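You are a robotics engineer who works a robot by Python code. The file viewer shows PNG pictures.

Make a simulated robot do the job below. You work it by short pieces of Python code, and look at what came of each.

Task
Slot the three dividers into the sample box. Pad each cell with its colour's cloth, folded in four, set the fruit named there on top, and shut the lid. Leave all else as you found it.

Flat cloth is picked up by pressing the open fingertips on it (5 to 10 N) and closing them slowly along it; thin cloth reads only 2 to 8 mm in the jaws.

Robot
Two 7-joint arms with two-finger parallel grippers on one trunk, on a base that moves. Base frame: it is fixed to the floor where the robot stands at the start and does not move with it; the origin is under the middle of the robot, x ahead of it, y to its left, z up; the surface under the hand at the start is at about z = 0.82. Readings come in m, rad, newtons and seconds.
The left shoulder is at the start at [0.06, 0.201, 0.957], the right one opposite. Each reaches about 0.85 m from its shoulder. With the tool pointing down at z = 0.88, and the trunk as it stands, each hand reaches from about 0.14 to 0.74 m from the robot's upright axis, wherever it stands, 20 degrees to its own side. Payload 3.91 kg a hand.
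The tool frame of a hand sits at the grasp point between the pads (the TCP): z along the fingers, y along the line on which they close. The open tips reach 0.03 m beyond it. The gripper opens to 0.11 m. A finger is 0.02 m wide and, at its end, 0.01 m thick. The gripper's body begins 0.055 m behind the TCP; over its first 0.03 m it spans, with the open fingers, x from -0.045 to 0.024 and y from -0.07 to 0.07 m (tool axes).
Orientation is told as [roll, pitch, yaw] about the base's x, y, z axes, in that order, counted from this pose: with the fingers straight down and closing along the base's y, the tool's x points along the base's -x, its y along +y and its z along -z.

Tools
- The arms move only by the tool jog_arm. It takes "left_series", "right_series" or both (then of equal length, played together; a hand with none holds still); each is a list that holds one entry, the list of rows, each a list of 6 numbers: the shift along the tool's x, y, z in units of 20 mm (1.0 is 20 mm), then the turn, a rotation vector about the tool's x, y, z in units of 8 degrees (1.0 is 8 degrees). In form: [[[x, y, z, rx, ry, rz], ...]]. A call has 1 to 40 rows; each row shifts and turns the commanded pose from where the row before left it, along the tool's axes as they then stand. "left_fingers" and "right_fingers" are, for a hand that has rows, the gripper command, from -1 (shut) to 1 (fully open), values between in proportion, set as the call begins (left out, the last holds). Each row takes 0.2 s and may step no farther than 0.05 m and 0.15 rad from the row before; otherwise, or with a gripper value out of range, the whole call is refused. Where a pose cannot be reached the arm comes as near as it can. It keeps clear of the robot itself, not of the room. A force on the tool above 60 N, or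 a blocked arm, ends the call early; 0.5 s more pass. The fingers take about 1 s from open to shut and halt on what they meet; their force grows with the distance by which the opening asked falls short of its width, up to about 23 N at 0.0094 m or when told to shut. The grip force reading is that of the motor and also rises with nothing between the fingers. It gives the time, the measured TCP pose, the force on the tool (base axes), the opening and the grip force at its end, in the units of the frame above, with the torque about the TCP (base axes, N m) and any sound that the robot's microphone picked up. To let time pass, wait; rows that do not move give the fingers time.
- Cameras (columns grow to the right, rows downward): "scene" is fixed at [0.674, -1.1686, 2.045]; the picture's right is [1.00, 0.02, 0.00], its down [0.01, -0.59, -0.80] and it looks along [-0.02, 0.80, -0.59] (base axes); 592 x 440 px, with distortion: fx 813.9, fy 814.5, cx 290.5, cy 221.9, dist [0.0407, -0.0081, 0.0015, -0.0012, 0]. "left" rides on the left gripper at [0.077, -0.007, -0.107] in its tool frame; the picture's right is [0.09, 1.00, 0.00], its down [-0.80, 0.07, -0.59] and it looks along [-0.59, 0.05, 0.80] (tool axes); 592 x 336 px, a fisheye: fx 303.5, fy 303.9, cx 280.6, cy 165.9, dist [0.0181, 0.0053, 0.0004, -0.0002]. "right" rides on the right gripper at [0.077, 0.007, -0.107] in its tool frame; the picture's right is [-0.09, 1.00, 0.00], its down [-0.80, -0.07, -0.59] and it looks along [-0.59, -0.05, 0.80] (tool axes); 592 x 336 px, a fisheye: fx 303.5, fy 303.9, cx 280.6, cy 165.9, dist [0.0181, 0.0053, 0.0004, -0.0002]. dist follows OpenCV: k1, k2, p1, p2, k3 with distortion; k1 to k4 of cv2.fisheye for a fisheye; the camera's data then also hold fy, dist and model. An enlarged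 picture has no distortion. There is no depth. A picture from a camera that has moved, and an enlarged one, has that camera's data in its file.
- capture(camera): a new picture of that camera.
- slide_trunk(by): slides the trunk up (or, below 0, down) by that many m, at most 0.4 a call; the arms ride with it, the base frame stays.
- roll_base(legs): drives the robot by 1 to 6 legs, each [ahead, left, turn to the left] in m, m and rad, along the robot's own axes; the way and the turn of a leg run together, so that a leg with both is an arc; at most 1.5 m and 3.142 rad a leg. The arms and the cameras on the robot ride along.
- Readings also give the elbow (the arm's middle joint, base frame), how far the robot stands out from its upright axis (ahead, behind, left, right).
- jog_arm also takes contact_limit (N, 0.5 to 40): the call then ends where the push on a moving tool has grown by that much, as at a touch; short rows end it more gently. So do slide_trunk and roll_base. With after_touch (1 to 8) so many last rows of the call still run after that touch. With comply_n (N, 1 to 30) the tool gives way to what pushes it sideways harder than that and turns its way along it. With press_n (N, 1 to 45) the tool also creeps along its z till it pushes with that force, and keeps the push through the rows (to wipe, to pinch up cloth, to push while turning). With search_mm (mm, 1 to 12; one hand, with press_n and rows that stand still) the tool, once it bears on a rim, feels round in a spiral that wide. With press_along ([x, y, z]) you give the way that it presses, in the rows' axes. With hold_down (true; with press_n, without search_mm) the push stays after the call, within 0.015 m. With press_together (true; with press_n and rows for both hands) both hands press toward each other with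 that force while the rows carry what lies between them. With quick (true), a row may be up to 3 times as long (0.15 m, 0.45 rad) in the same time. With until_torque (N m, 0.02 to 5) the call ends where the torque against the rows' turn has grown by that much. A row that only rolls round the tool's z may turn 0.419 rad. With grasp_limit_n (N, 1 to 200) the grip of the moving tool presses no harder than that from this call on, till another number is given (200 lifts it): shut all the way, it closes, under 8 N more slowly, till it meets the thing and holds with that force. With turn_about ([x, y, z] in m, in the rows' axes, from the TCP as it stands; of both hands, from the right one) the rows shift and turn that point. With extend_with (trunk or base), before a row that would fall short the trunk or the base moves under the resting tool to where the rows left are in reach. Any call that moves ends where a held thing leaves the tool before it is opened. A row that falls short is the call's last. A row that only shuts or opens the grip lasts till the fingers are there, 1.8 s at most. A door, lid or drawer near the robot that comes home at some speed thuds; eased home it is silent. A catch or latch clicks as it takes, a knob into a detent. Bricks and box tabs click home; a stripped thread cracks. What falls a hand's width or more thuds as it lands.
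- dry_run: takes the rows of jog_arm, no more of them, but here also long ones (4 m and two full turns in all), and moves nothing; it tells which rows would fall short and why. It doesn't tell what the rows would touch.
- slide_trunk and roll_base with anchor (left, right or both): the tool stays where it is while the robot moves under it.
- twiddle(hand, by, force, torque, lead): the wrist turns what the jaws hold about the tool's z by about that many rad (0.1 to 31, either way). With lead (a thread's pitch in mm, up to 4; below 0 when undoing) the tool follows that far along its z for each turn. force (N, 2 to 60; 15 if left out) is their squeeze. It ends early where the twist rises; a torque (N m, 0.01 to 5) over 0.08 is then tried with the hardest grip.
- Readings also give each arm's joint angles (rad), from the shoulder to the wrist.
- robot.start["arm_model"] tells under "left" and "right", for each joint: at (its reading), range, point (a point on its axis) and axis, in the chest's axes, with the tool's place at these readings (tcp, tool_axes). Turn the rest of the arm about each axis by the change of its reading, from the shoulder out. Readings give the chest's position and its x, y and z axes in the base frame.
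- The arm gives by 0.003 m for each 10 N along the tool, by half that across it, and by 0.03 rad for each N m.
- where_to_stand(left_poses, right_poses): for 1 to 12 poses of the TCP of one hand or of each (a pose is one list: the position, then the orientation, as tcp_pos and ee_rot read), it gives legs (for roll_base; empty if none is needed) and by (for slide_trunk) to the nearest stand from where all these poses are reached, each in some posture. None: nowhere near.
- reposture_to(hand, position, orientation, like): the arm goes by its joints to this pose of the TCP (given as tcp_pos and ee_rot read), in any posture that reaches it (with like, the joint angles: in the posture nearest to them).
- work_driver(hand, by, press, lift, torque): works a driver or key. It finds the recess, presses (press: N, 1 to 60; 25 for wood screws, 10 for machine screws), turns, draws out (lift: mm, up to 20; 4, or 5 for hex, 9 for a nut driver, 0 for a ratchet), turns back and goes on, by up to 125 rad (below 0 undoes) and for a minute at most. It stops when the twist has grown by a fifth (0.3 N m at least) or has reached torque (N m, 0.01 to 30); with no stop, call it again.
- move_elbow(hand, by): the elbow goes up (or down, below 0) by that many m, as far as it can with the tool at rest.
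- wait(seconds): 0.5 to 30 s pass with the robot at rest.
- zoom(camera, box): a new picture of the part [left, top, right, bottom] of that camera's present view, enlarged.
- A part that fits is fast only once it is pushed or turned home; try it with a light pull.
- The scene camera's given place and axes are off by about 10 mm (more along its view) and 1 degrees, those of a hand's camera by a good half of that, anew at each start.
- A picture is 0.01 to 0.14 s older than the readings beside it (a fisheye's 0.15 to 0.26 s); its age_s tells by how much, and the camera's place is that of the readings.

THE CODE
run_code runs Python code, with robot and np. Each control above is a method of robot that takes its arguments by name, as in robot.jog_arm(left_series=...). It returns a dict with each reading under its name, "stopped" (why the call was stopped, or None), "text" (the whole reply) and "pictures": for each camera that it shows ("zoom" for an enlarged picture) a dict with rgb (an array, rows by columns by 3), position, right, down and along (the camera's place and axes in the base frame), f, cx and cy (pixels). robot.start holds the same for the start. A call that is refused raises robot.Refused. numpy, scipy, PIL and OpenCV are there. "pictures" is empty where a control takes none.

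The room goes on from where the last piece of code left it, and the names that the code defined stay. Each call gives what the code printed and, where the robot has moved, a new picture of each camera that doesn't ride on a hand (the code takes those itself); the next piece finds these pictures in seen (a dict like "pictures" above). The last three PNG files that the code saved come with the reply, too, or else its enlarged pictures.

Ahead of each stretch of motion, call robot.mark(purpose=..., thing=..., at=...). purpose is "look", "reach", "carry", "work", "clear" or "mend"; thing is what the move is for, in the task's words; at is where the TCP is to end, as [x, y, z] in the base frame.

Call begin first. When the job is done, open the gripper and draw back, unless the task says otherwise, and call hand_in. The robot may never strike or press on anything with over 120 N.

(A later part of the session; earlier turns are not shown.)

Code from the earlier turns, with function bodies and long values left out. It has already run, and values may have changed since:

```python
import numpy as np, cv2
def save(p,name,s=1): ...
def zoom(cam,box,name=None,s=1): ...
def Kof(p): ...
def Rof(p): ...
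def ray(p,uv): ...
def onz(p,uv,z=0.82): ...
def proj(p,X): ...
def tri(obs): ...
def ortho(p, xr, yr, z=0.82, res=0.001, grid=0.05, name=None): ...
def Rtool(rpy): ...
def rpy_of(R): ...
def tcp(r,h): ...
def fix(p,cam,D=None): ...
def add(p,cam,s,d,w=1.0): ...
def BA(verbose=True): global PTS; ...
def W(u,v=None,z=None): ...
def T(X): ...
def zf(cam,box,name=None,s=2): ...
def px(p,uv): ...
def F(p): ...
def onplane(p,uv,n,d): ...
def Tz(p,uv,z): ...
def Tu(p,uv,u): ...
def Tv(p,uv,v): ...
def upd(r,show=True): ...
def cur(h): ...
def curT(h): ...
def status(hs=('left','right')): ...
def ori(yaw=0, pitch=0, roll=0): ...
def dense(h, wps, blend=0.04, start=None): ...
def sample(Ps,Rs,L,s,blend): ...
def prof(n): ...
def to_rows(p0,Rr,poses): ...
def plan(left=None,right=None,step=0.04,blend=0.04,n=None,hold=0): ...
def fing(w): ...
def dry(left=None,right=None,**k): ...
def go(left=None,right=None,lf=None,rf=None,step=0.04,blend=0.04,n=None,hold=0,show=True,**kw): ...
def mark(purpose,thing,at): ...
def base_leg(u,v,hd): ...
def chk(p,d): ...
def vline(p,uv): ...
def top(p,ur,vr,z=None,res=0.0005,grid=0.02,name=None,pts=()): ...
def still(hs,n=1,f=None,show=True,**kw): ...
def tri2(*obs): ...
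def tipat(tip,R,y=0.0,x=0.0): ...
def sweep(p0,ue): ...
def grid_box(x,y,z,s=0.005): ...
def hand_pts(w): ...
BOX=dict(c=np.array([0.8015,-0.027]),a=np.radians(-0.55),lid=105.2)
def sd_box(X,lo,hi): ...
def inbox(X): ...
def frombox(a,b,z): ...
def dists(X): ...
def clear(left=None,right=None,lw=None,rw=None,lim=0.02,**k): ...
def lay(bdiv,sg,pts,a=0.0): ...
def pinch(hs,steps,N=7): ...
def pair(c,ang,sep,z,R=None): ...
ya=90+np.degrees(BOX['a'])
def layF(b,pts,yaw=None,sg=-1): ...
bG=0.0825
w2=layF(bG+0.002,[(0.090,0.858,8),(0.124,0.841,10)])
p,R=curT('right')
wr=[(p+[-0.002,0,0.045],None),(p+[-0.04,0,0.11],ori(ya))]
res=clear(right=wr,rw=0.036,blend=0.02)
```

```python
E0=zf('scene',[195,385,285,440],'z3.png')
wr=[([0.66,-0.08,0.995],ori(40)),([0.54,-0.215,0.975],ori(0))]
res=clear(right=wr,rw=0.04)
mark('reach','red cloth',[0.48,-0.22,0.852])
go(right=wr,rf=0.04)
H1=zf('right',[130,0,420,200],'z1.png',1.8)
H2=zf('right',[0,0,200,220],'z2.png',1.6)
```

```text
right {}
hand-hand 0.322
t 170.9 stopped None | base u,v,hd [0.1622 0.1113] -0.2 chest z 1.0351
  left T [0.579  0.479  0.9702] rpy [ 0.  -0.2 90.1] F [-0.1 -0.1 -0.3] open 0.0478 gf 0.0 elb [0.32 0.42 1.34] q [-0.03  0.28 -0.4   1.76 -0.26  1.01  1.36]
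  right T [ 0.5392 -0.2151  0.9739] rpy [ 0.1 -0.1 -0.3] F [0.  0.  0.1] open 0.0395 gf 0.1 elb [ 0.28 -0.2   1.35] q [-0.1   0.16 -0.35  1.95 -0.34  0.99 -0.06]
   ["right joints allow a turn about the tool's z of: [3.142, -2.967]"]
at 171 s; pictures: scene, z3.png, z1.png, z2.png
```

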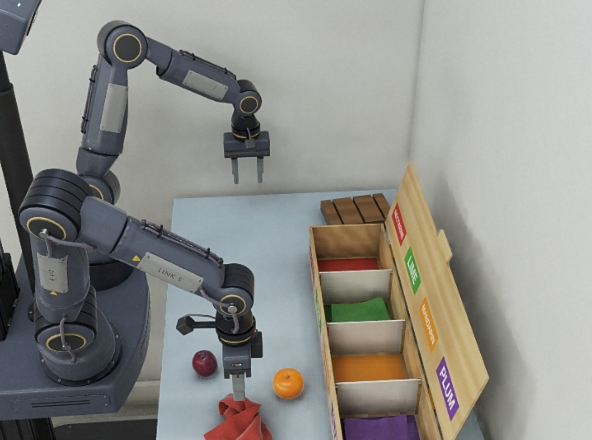

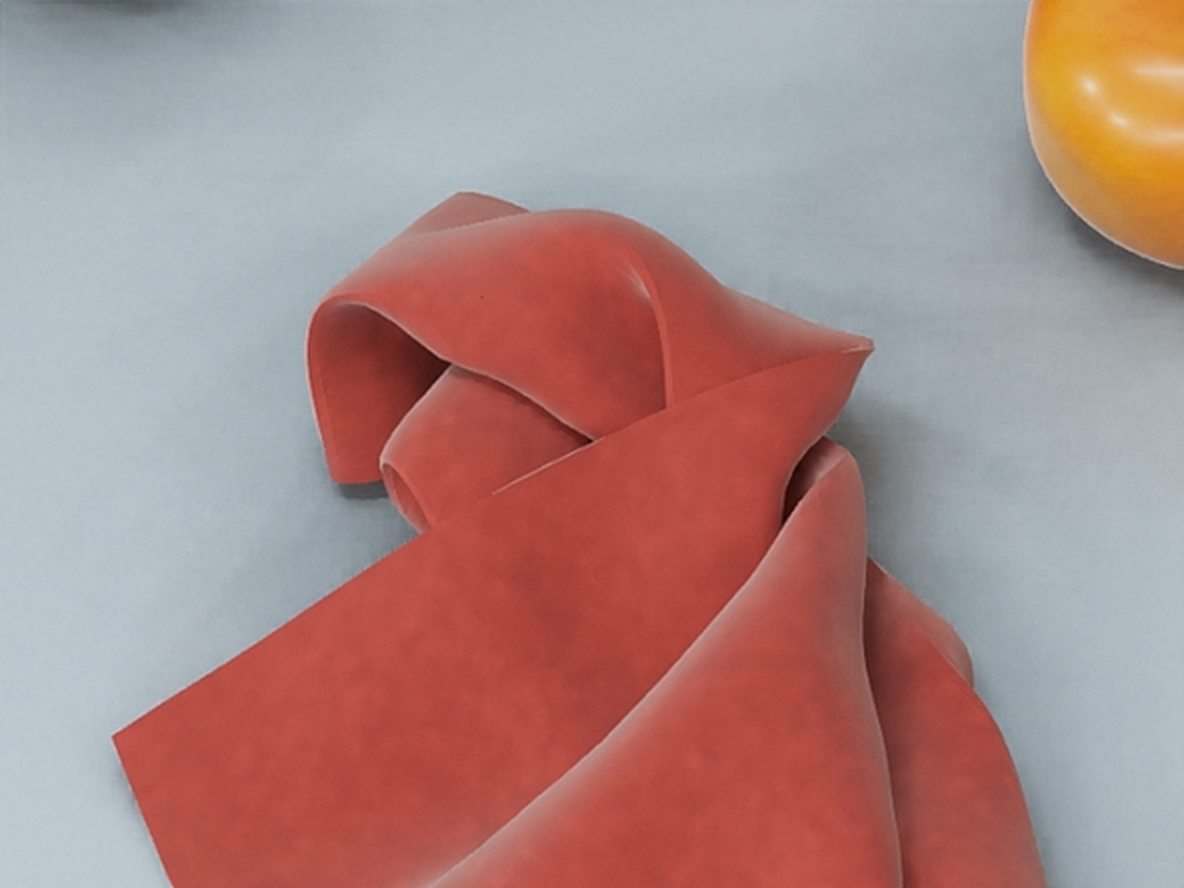

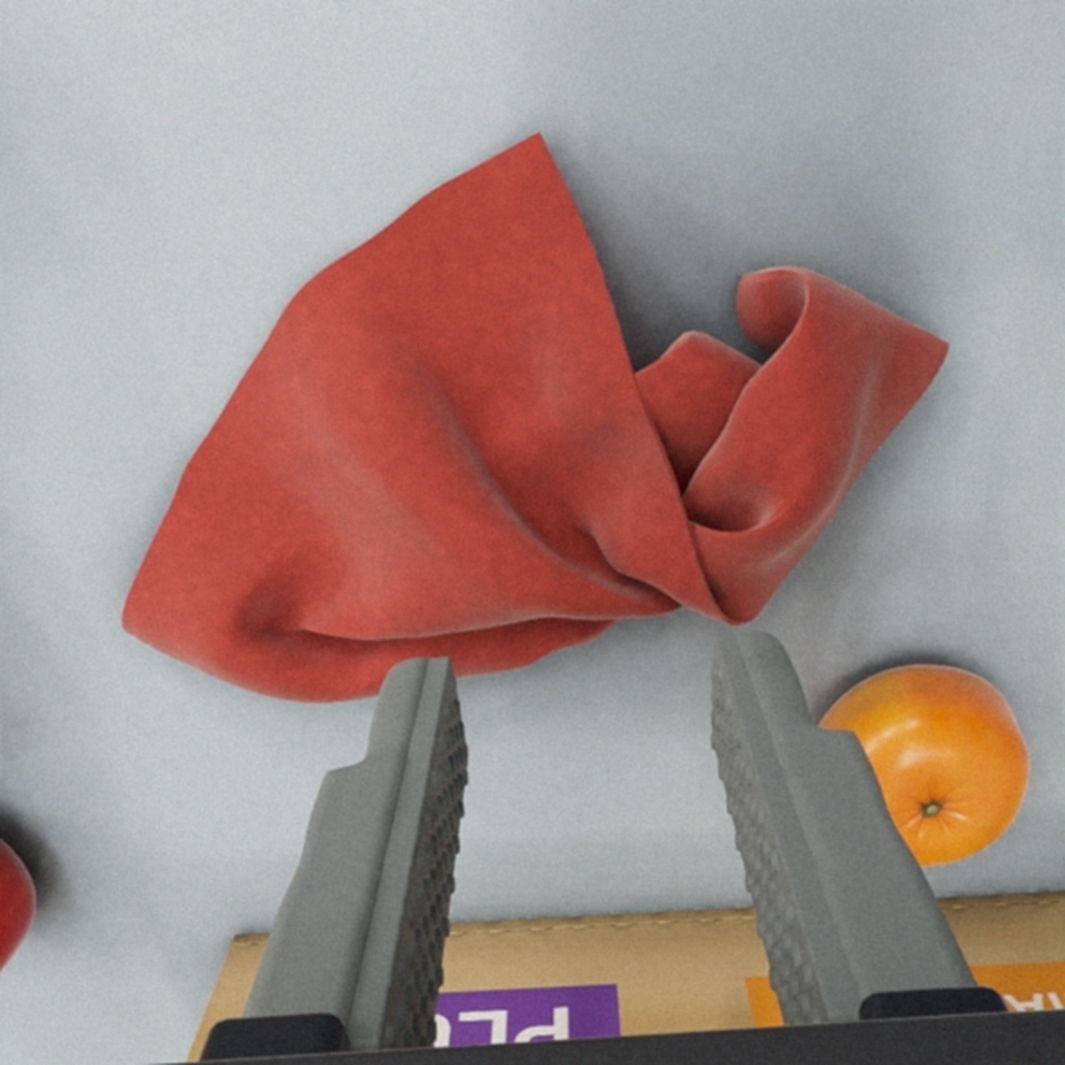

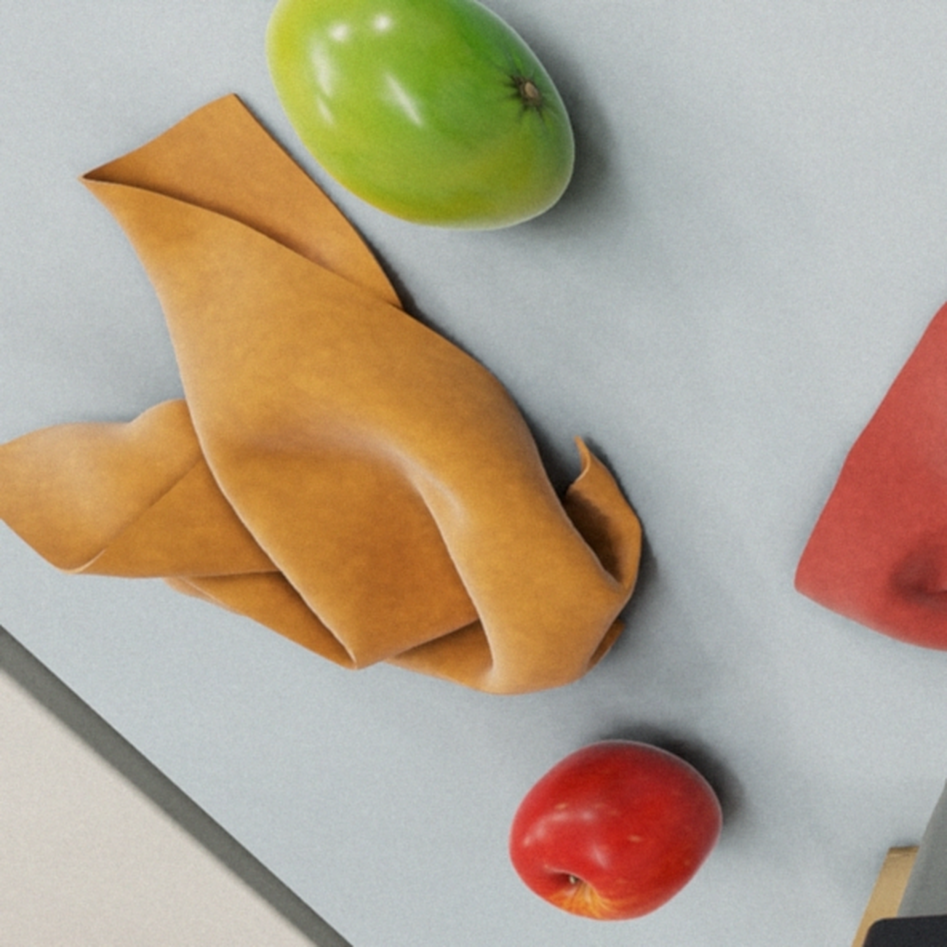

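```python
c,e_=tri2((H1,(540,133)),(E0,(113,737))); print(c,e_)
q=Tz(H1,[(540,133),(440,188),(590,240)],0.823); print(q)
e1=q[1]-q[0]; e2=q[2]-q[0]; dg=e1/np.linalg.norm(e1)+e2/np.linalg.norm(e2); dg/=np.linalg.norm(dg); ang=np.degrees(np.arctan2(dg[1],dg[0])); print(ang)
g=q[0]+dg*0.019; g[2]=0.854
wr=[(g+[0.005,0,0.04],ori(90+ang)),(g,ori(90+ang))]
res=clear(right=wr,rw=0.03)
mark('reach','red cloth',g)
go(right=wr,rf=0.03,blend=0.02,show=False)
r=still(['right'],3,press_n=7)
H1=zf('right',[170,40,400,215],'z1.png',1.6)
```

```text
[ 0.4676 -0.2165  0.8224] [0.0008, 0.0008]
[[ 0.4669 -0.2166  0.823 ]
 [ 0.4749 -0.2403  0.823 ]
 [ 0.4884 -0.207   0.823 ]]
-23.689400475218584
right {'table': (0.004, 0.99)}
hand-hand 0.533
t 174.8 stopped None | base u,v,hd [0.1622 0.1113] -0.2 chest z 1.0354
  left T [0.5787 0.4793 0.9702] rpy [-0.  -0.1 90.1] F [-0.2 -0.1 -0.3] open 0.0478 gf 0.1 elb [0.32 0.42 1.34] q [-0.03  0.28 -0.4   1.76 -0.26  1.01  1.36]
  right T [ 0.4844 -0.2249  0.8513] rpy [-0.1 -0.1 66.2] F [-0.6 -0.   9.7] open 0.0295 gf 0.1 elb [ 0.33 -0.22  1.33] q [ 0.17  0.33 -0.3   2.21 -0.46  0.5  -1.21]
   ["right joints allow a turn about the tool's z of: [5.76, -2.094]"]
at 175 s; pictures: scene, z1.png
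```

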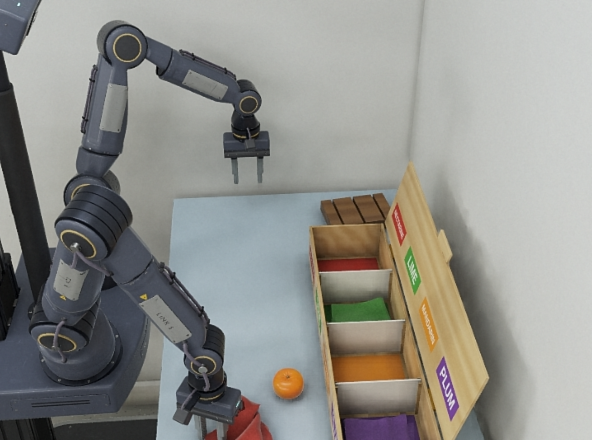

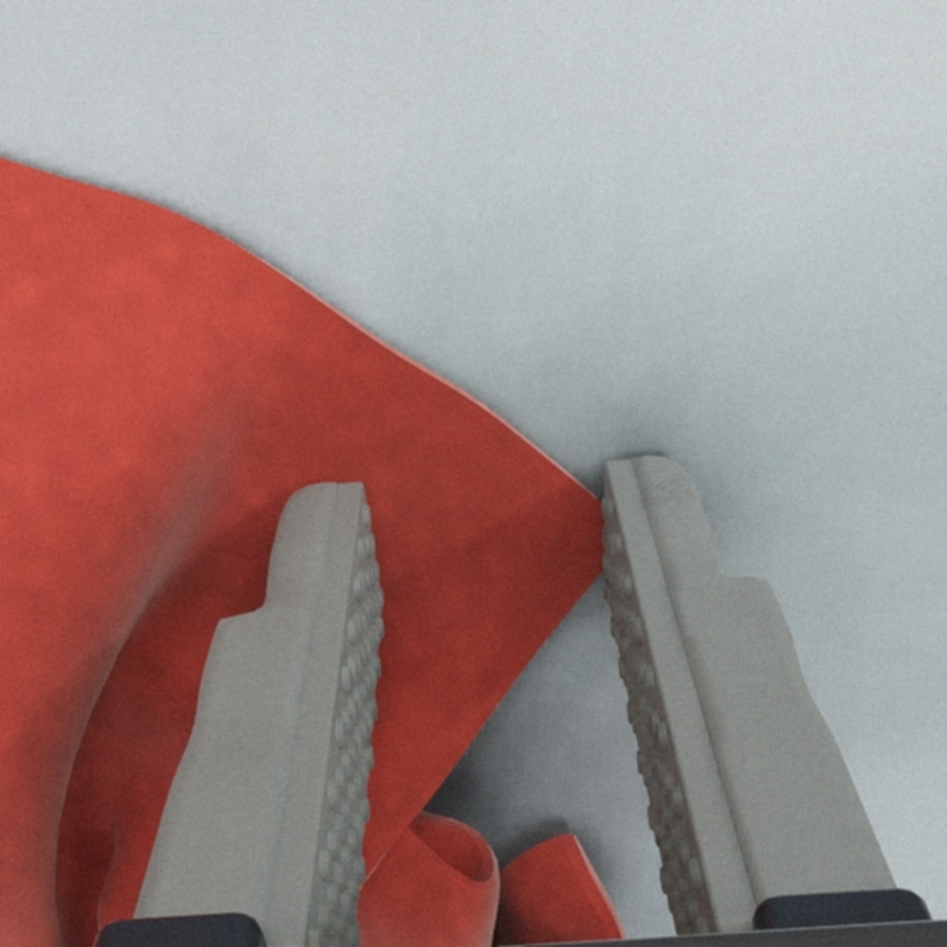

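```python
mark('work','red cloth',curT('right')[0])
for f in (0.018,0.0): r=still(['right'],1,f=f,press_n=7,show=False)
status(['right'])
H1=zf('right',[170,40,400,215],'z1.png',1.6)
```

```text
t 176.8 stopped None | base u,v,hd [0.1622 0.1113] -0.2 chest z 1.0351
  right T [ 0.485  -0.2251  0.8514] rpy [-0.2  0.2 66.5] F [0.  0.2 3.9] open 0.0025 gf 22.7 elb [ 0.33 -0.22  1.33] q [ 0.16  0.33 -0.3   2.21 -0.47  0.5  -1.2 ]
   ["right joints allow a turn about the tool's z of: [5.76, -2.094]"]
at 177 s; pictures: scene, z1.png
```

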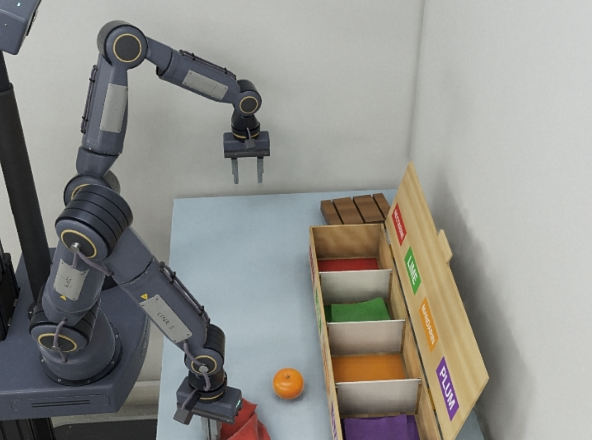

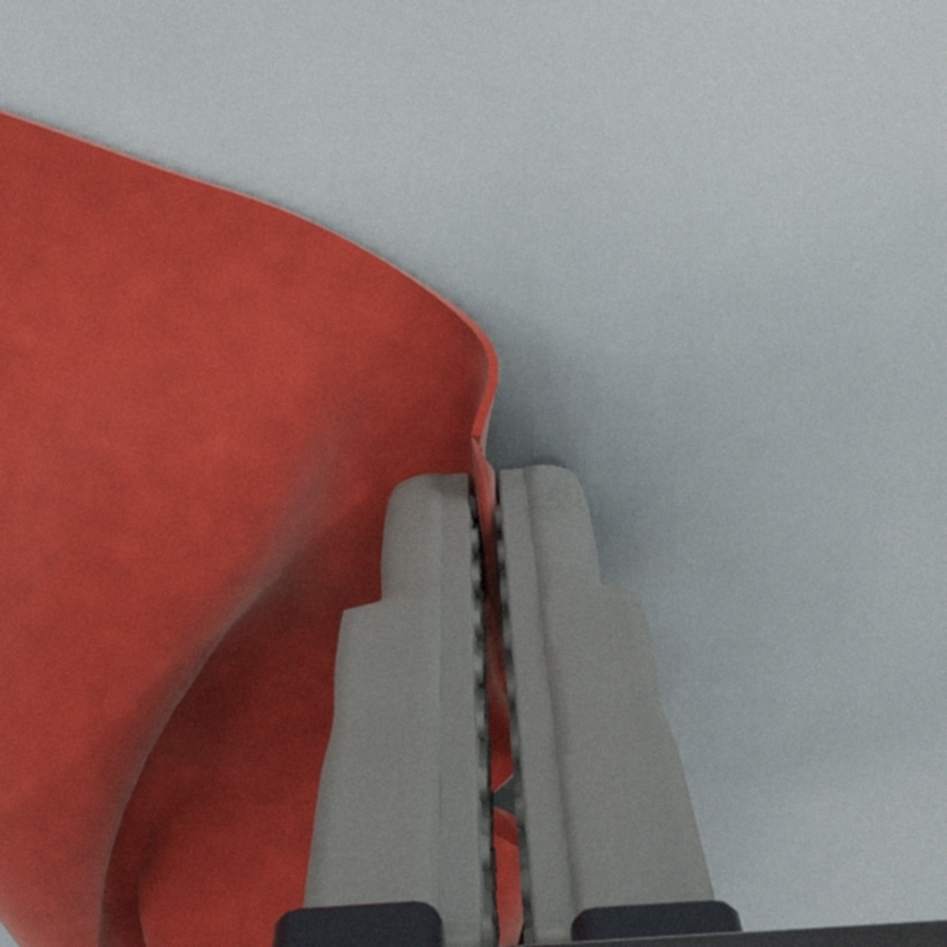

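```python
p,R=curT('right')
wr=[([0.50,-0.225,0.93],None),([0.54,-0.21,1.20],ori(80)),([0.55,0.10,1.22],ori(90))]
dry(right=wr,step=0.035)
mark('carry','red cloth',wr[-1][0])
go(right=wr,step=0.035,blend=0.06)
E1=zf('scene',[150,130,330,340],'z3.png')
```

```text
21 rows: every row is in reach
t 182.0 stopped None | base u,v,hd [0.1622 0.1113] -0.2 chest z 1.0352
  left T [0.579  0.4796 0.9699] rpy [-0.  -0.1 90.1] F [-0.2  0.  -0.1] open 0.0478 gf 0.1 elb [0.32 0.42 1.34] q [-0.03  0.28 -0.4   1.76 -0.26  1.01  1.36]
  right T [0.551  0.099  1.2193] rpy [ 0.3  0.  89.9] F [ 0.1 -0.1 -0.1] open 0.0025 gf 22.4 elb [ 0.34 -0.12  1.35] q [-0.59  0.43  0.28  1.17 -0.35  1.81 -0.75]
   ["right joints allow a turn about the tool's z of: [4.014, -2.443]"]
at 182 s; pictures: scene, z3.png
```

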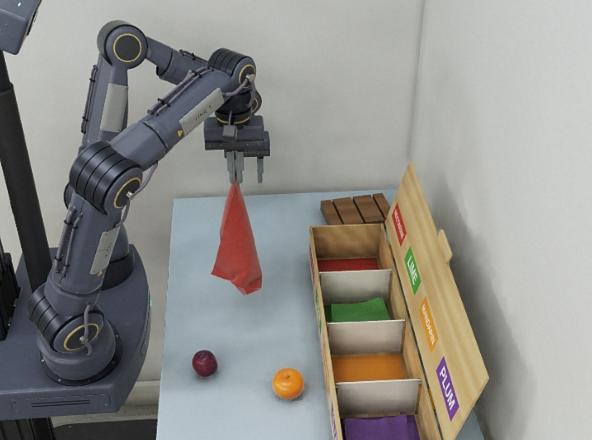

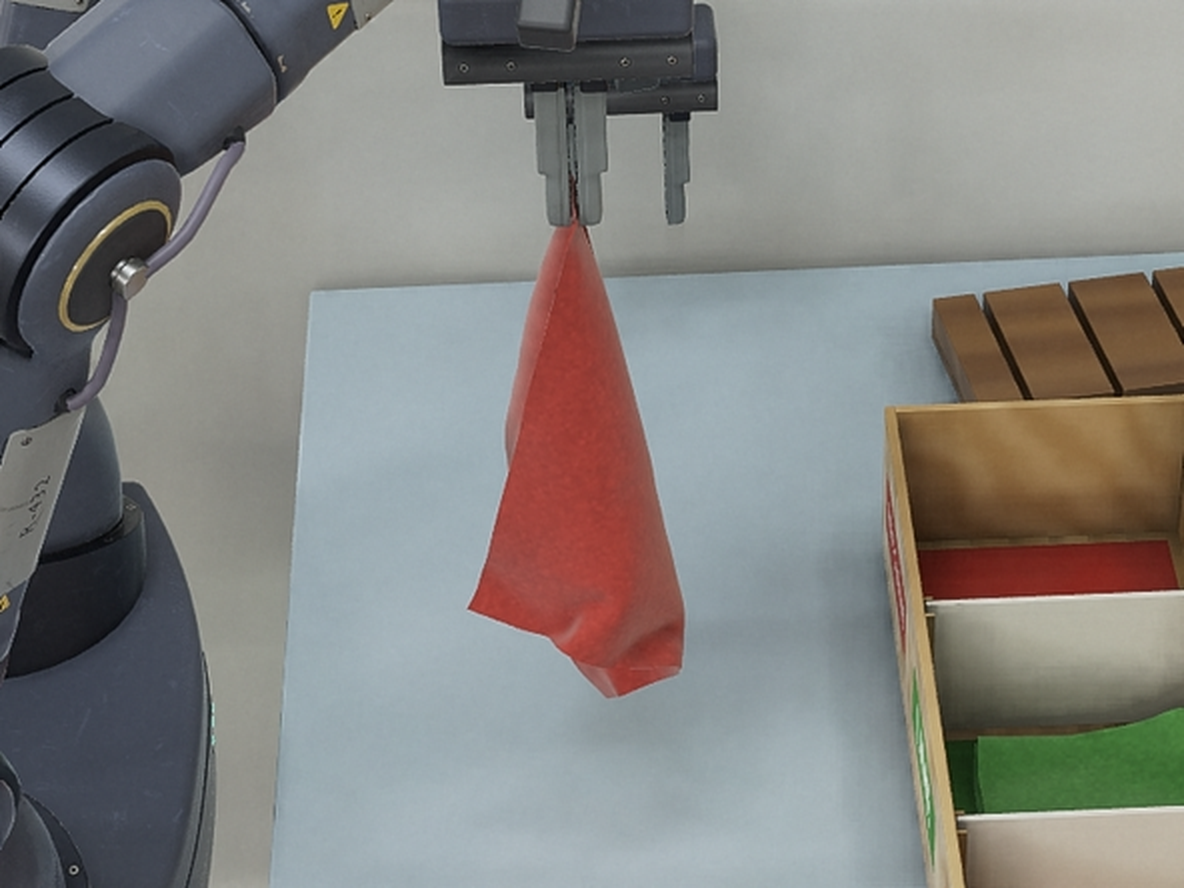

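```python
H1=zf('right',[200,20,380,180],'z1.png',1.6)
E1=zf('scene',[195,225,285,305],'z3.png')
```

```text
at 185 s; pictures: z1.png, z3.png
```

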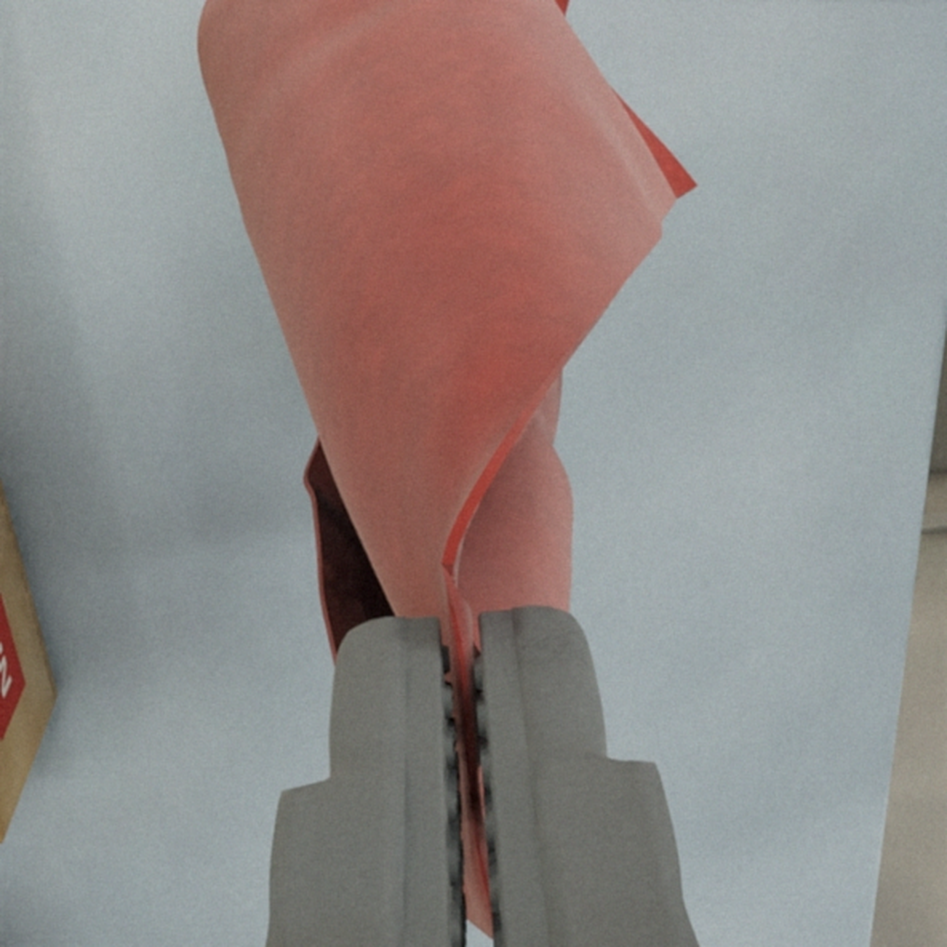

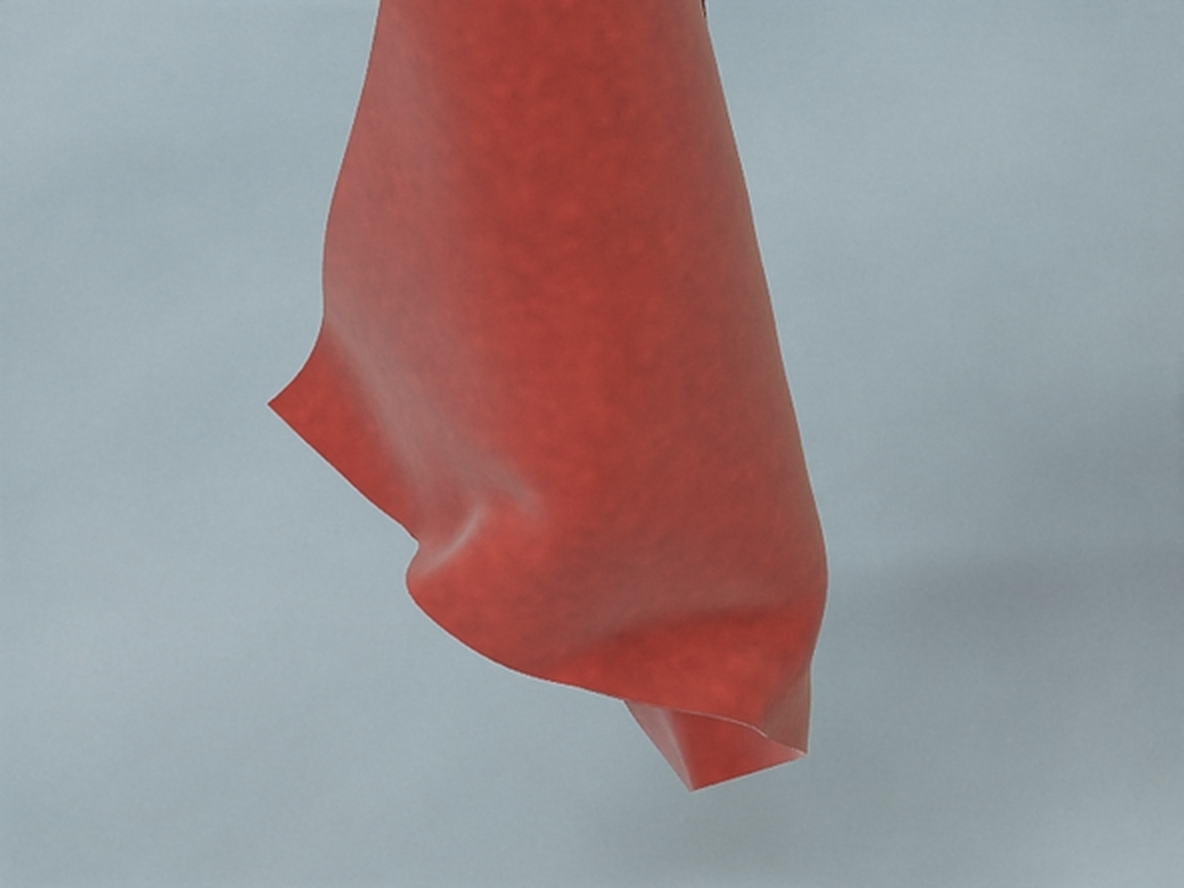

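```python
print(tri2((H1,(697,185)),(E1,(268,403))))
wl=[([0.55,0.27,0.985],ori(90,-70))]
dry(wl); res=clear(wl,None,0.05,lim=0.09)
```

```text
(array([0.4922, 0.0976, 0.9916]), [0.002, 0.002])
11 rows: every row is in reach
left {'wallL': (0.0699, 0.52)}
hand-hand 0.228
at 188 s; pictures: scene
```

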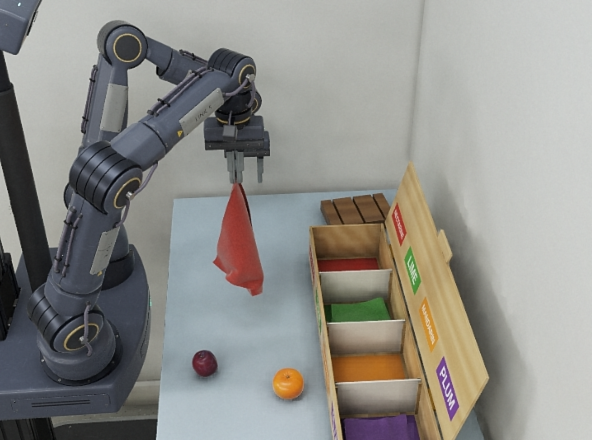

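```python
mark('reach','red cloth',[0.55,0.15,0.98])
go(left=wl,lf=0.05)
H1=zf('left',[100,0,470,215],'z1.png',1.6)
E1=zf('scene',[170,170,310,310],'z3.png')
```

```text
t 190.3 stopped None | base u,v,hd [0.1622 0.1113] -0.2 chest z 1.0352
  left T [0.5503 0.2702 0.986 ] rpy [-0.5 70.1 89.6] F [-0.4  0.1 -0.4] open 0.0508 gf 0.1 elb [0.36 0.46 1.31] q [ 0.3   0.44 -0.11  1.98  0.87  1.31  0.66]
  right T [0.5511 0.0989 1.2193] rpy [ 0.3  0.  89.9] F [ 0.1 -0.1 -0.2] open 0.0025 gf 22.6 elb [ 0.34 -0.12  1.35] q [-0.59  0.43  0.28  1.17 -0.35  1.81 -0.75]
   ["left joints allow a turn about the tool's z of: [3.84, -2.443]"]
at 190 s; pictures: scene, z1.png, z3.png
```

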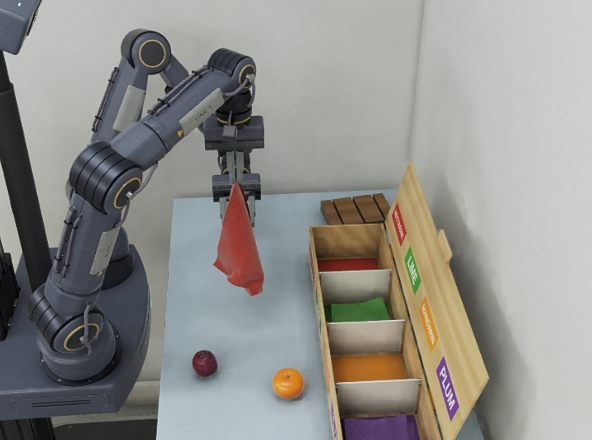

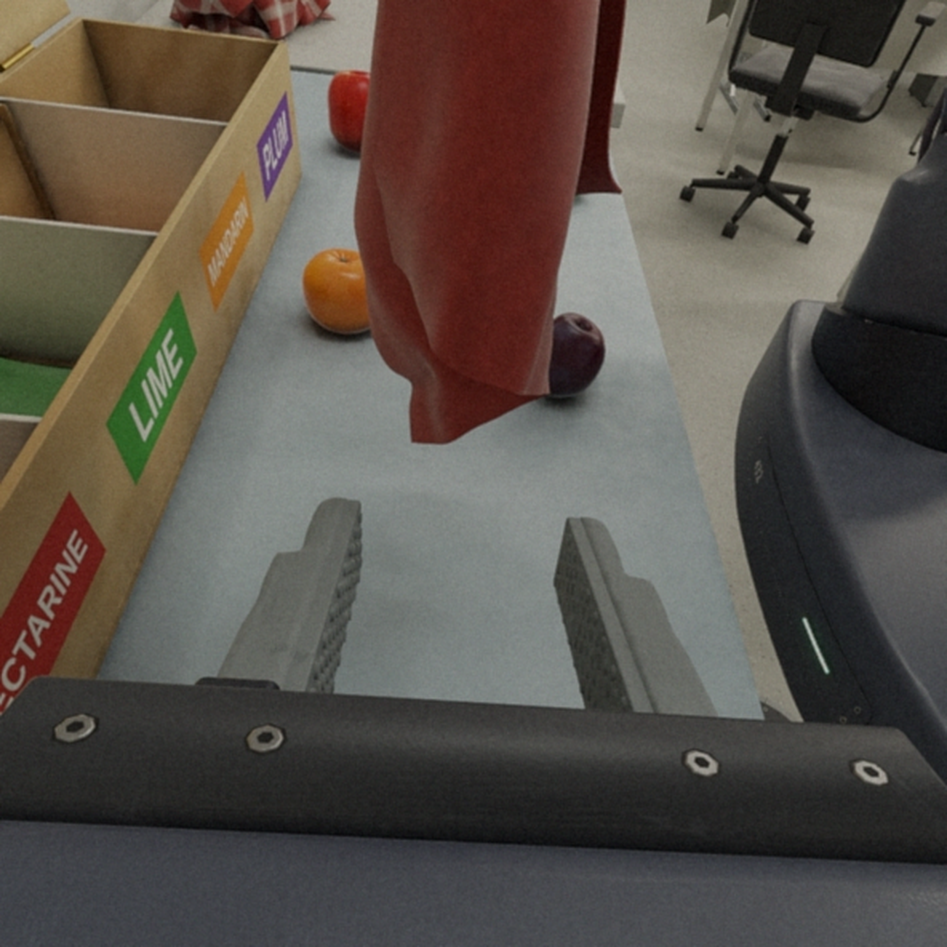

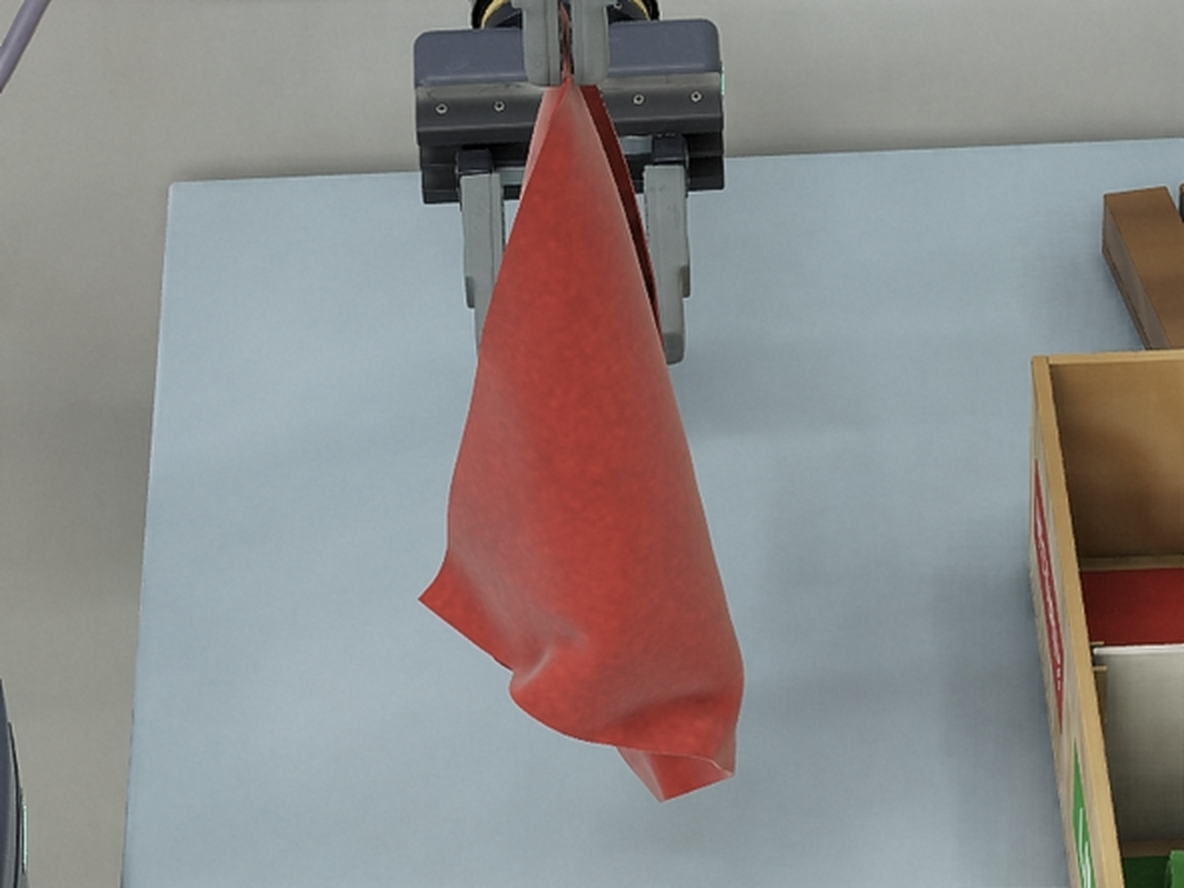

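```python
print(tri2((H1,(621,192)),(E1,(418,599))))
print('bottom',tri2((H1,(440,443)),(E1,(661,801))),tri2((H1,(411,441)),(E1,(734,774))))
H2=zf('right',[200,0,380,160],'z2.png',1.6)
H1=zf('left',[250,0,400,110],'z1.png',1.6)
E1=zf('scene',[170,170,310,310],'z3.png')
```

```text
(array([0.4949, 0.0771, 0.9999]), [0.0002, 0.0002])
bottom (array([0.5648, 0.0975, 0.8899]), [0.0065, 0.0065]) (array([0.5848, 0.1032, 0.8947]), [0.012, 0.012])
at 190 s; pictures: z2.png, z1.png, z3.png
```

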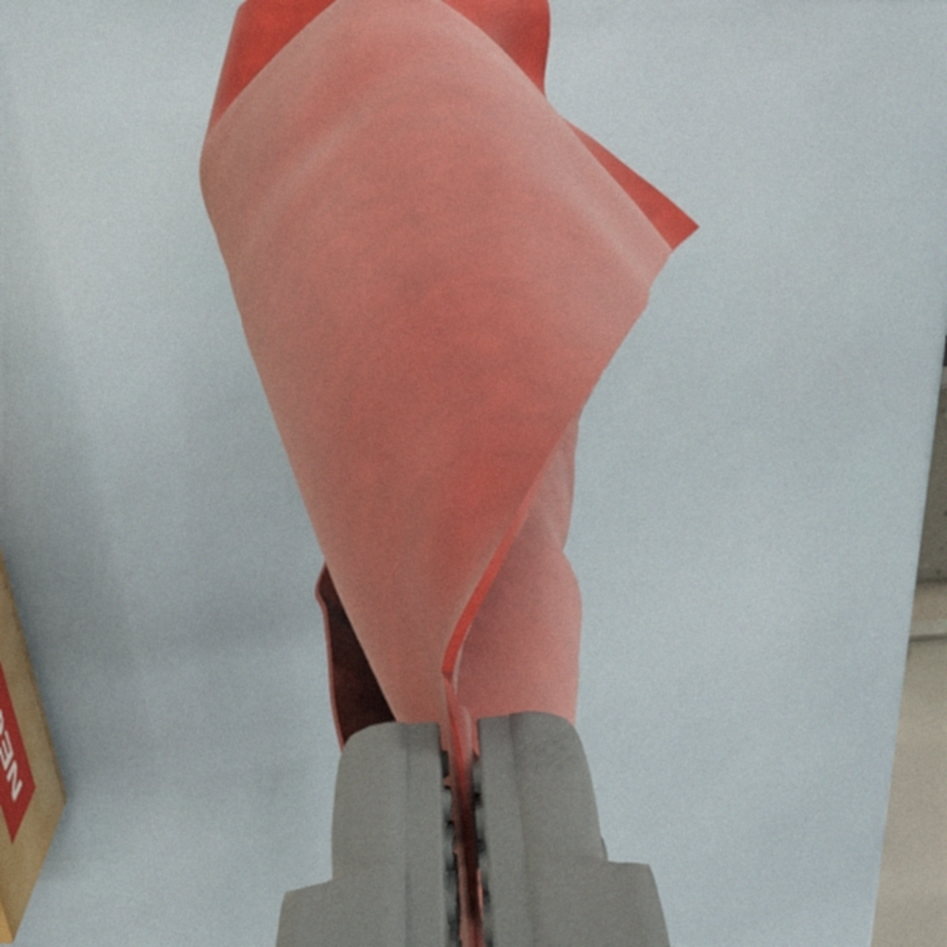

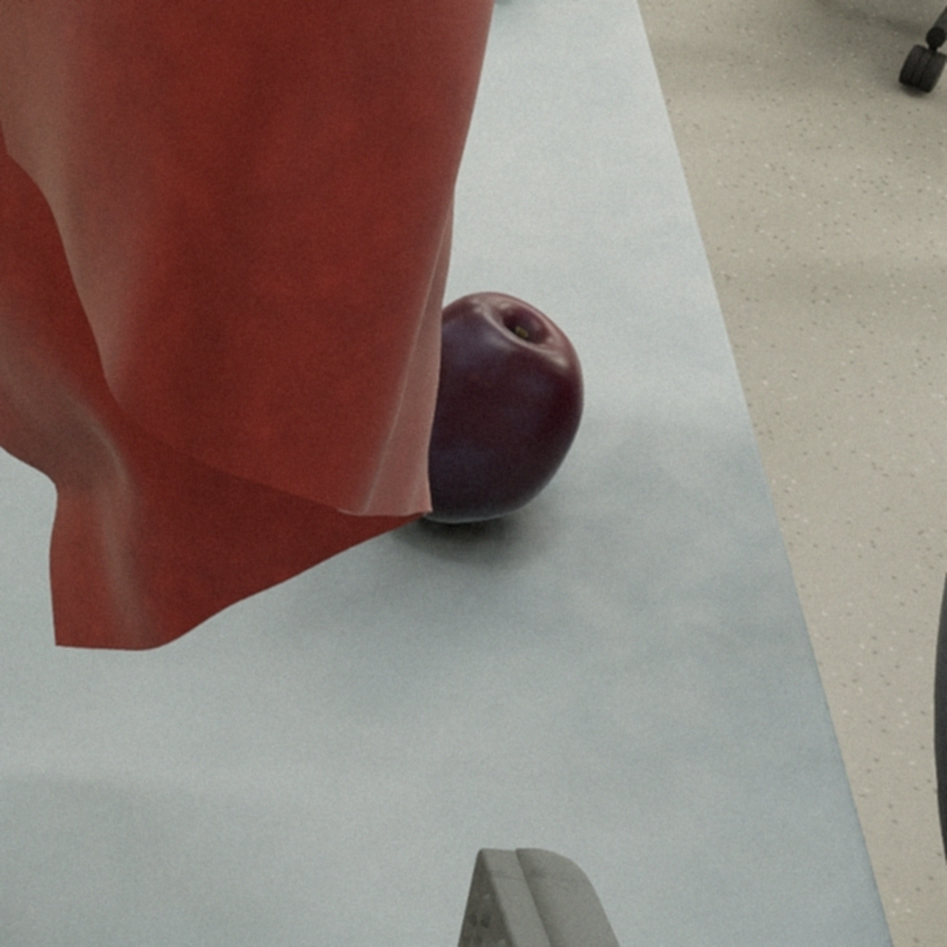

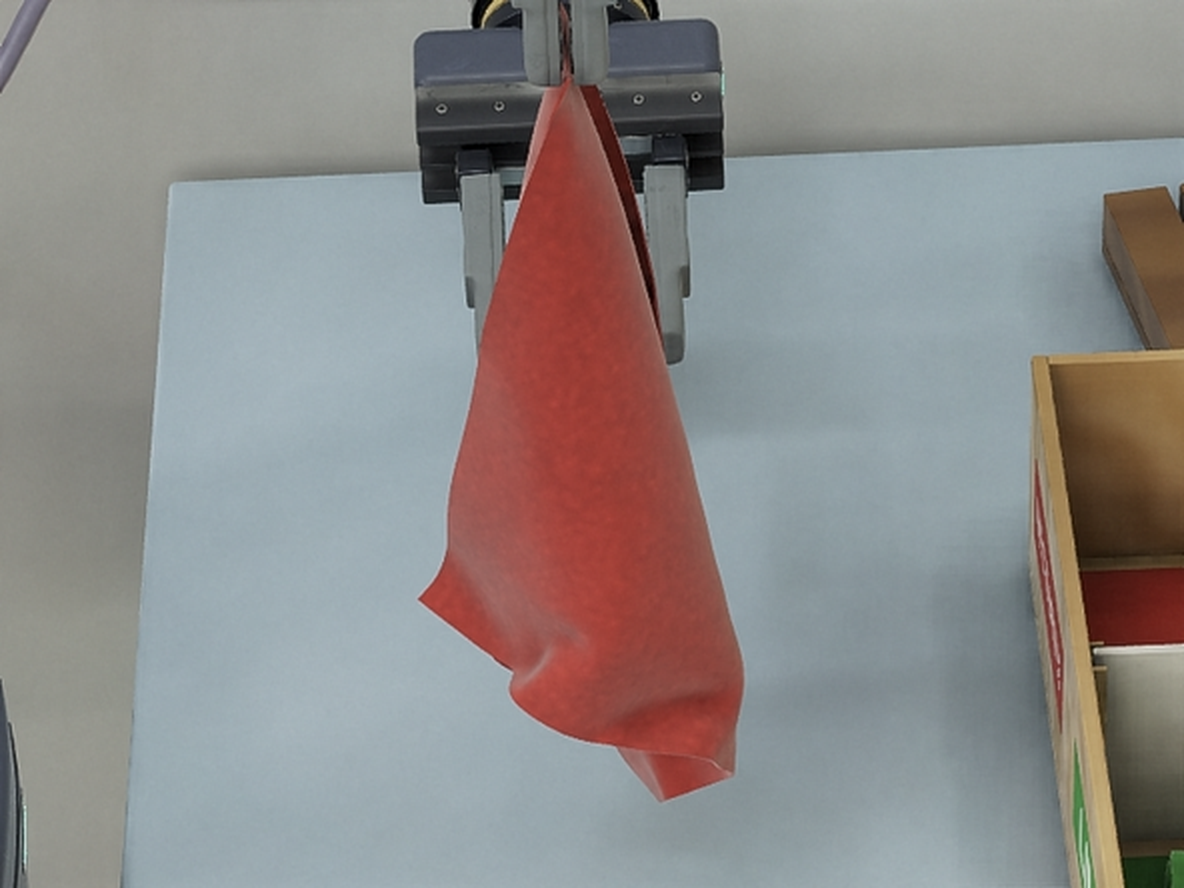

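```python
wr=[([0.585,0.099,1.22],ori(30))]
mark('carry','red cloth',wr[-1][0])
go(right=wr,step=0.022)
upd(robot.wait(seconds=2.0),False)
H2=zf('right',[180,0,400,190],'z2.png',1.6)
H1=zf('left',[180,0,400,190],'z1.png',1.6)
E1=zf('scene',[180,170,320,310],'z3.png')
```

```text
t 194.2 stopped None | base u,v,hd [0.1622 0.1113] -0.2 chest z 1.0351
  left T [0.5503 0.2704 0.9859] rpy [-0.4 70.  89.7] F [-0.5  0.3 -0.3] open 0.0508 gf 0.0 elb [0.36 0.46 1.31] q [ 0.3   0.44 -0.11  1.98  0.87  1.31  0.66]
  right T [0.5855 0.0993 1.2197] rpy [ 0.1 -0.2 30. ] F [-0.1  0.  -0.3] open 0.0025 gf 22.8 elb [ 0.35 -0.1   1.35] q [-0.67  0.5   0.08  1.05 -0.3   1.82  0.18]
   ["right joints allow a turn about the tool's z of: [3.491, -3.491]"]
at 197 s; pictures: scene, z2.png, z1.png, z3.png
```

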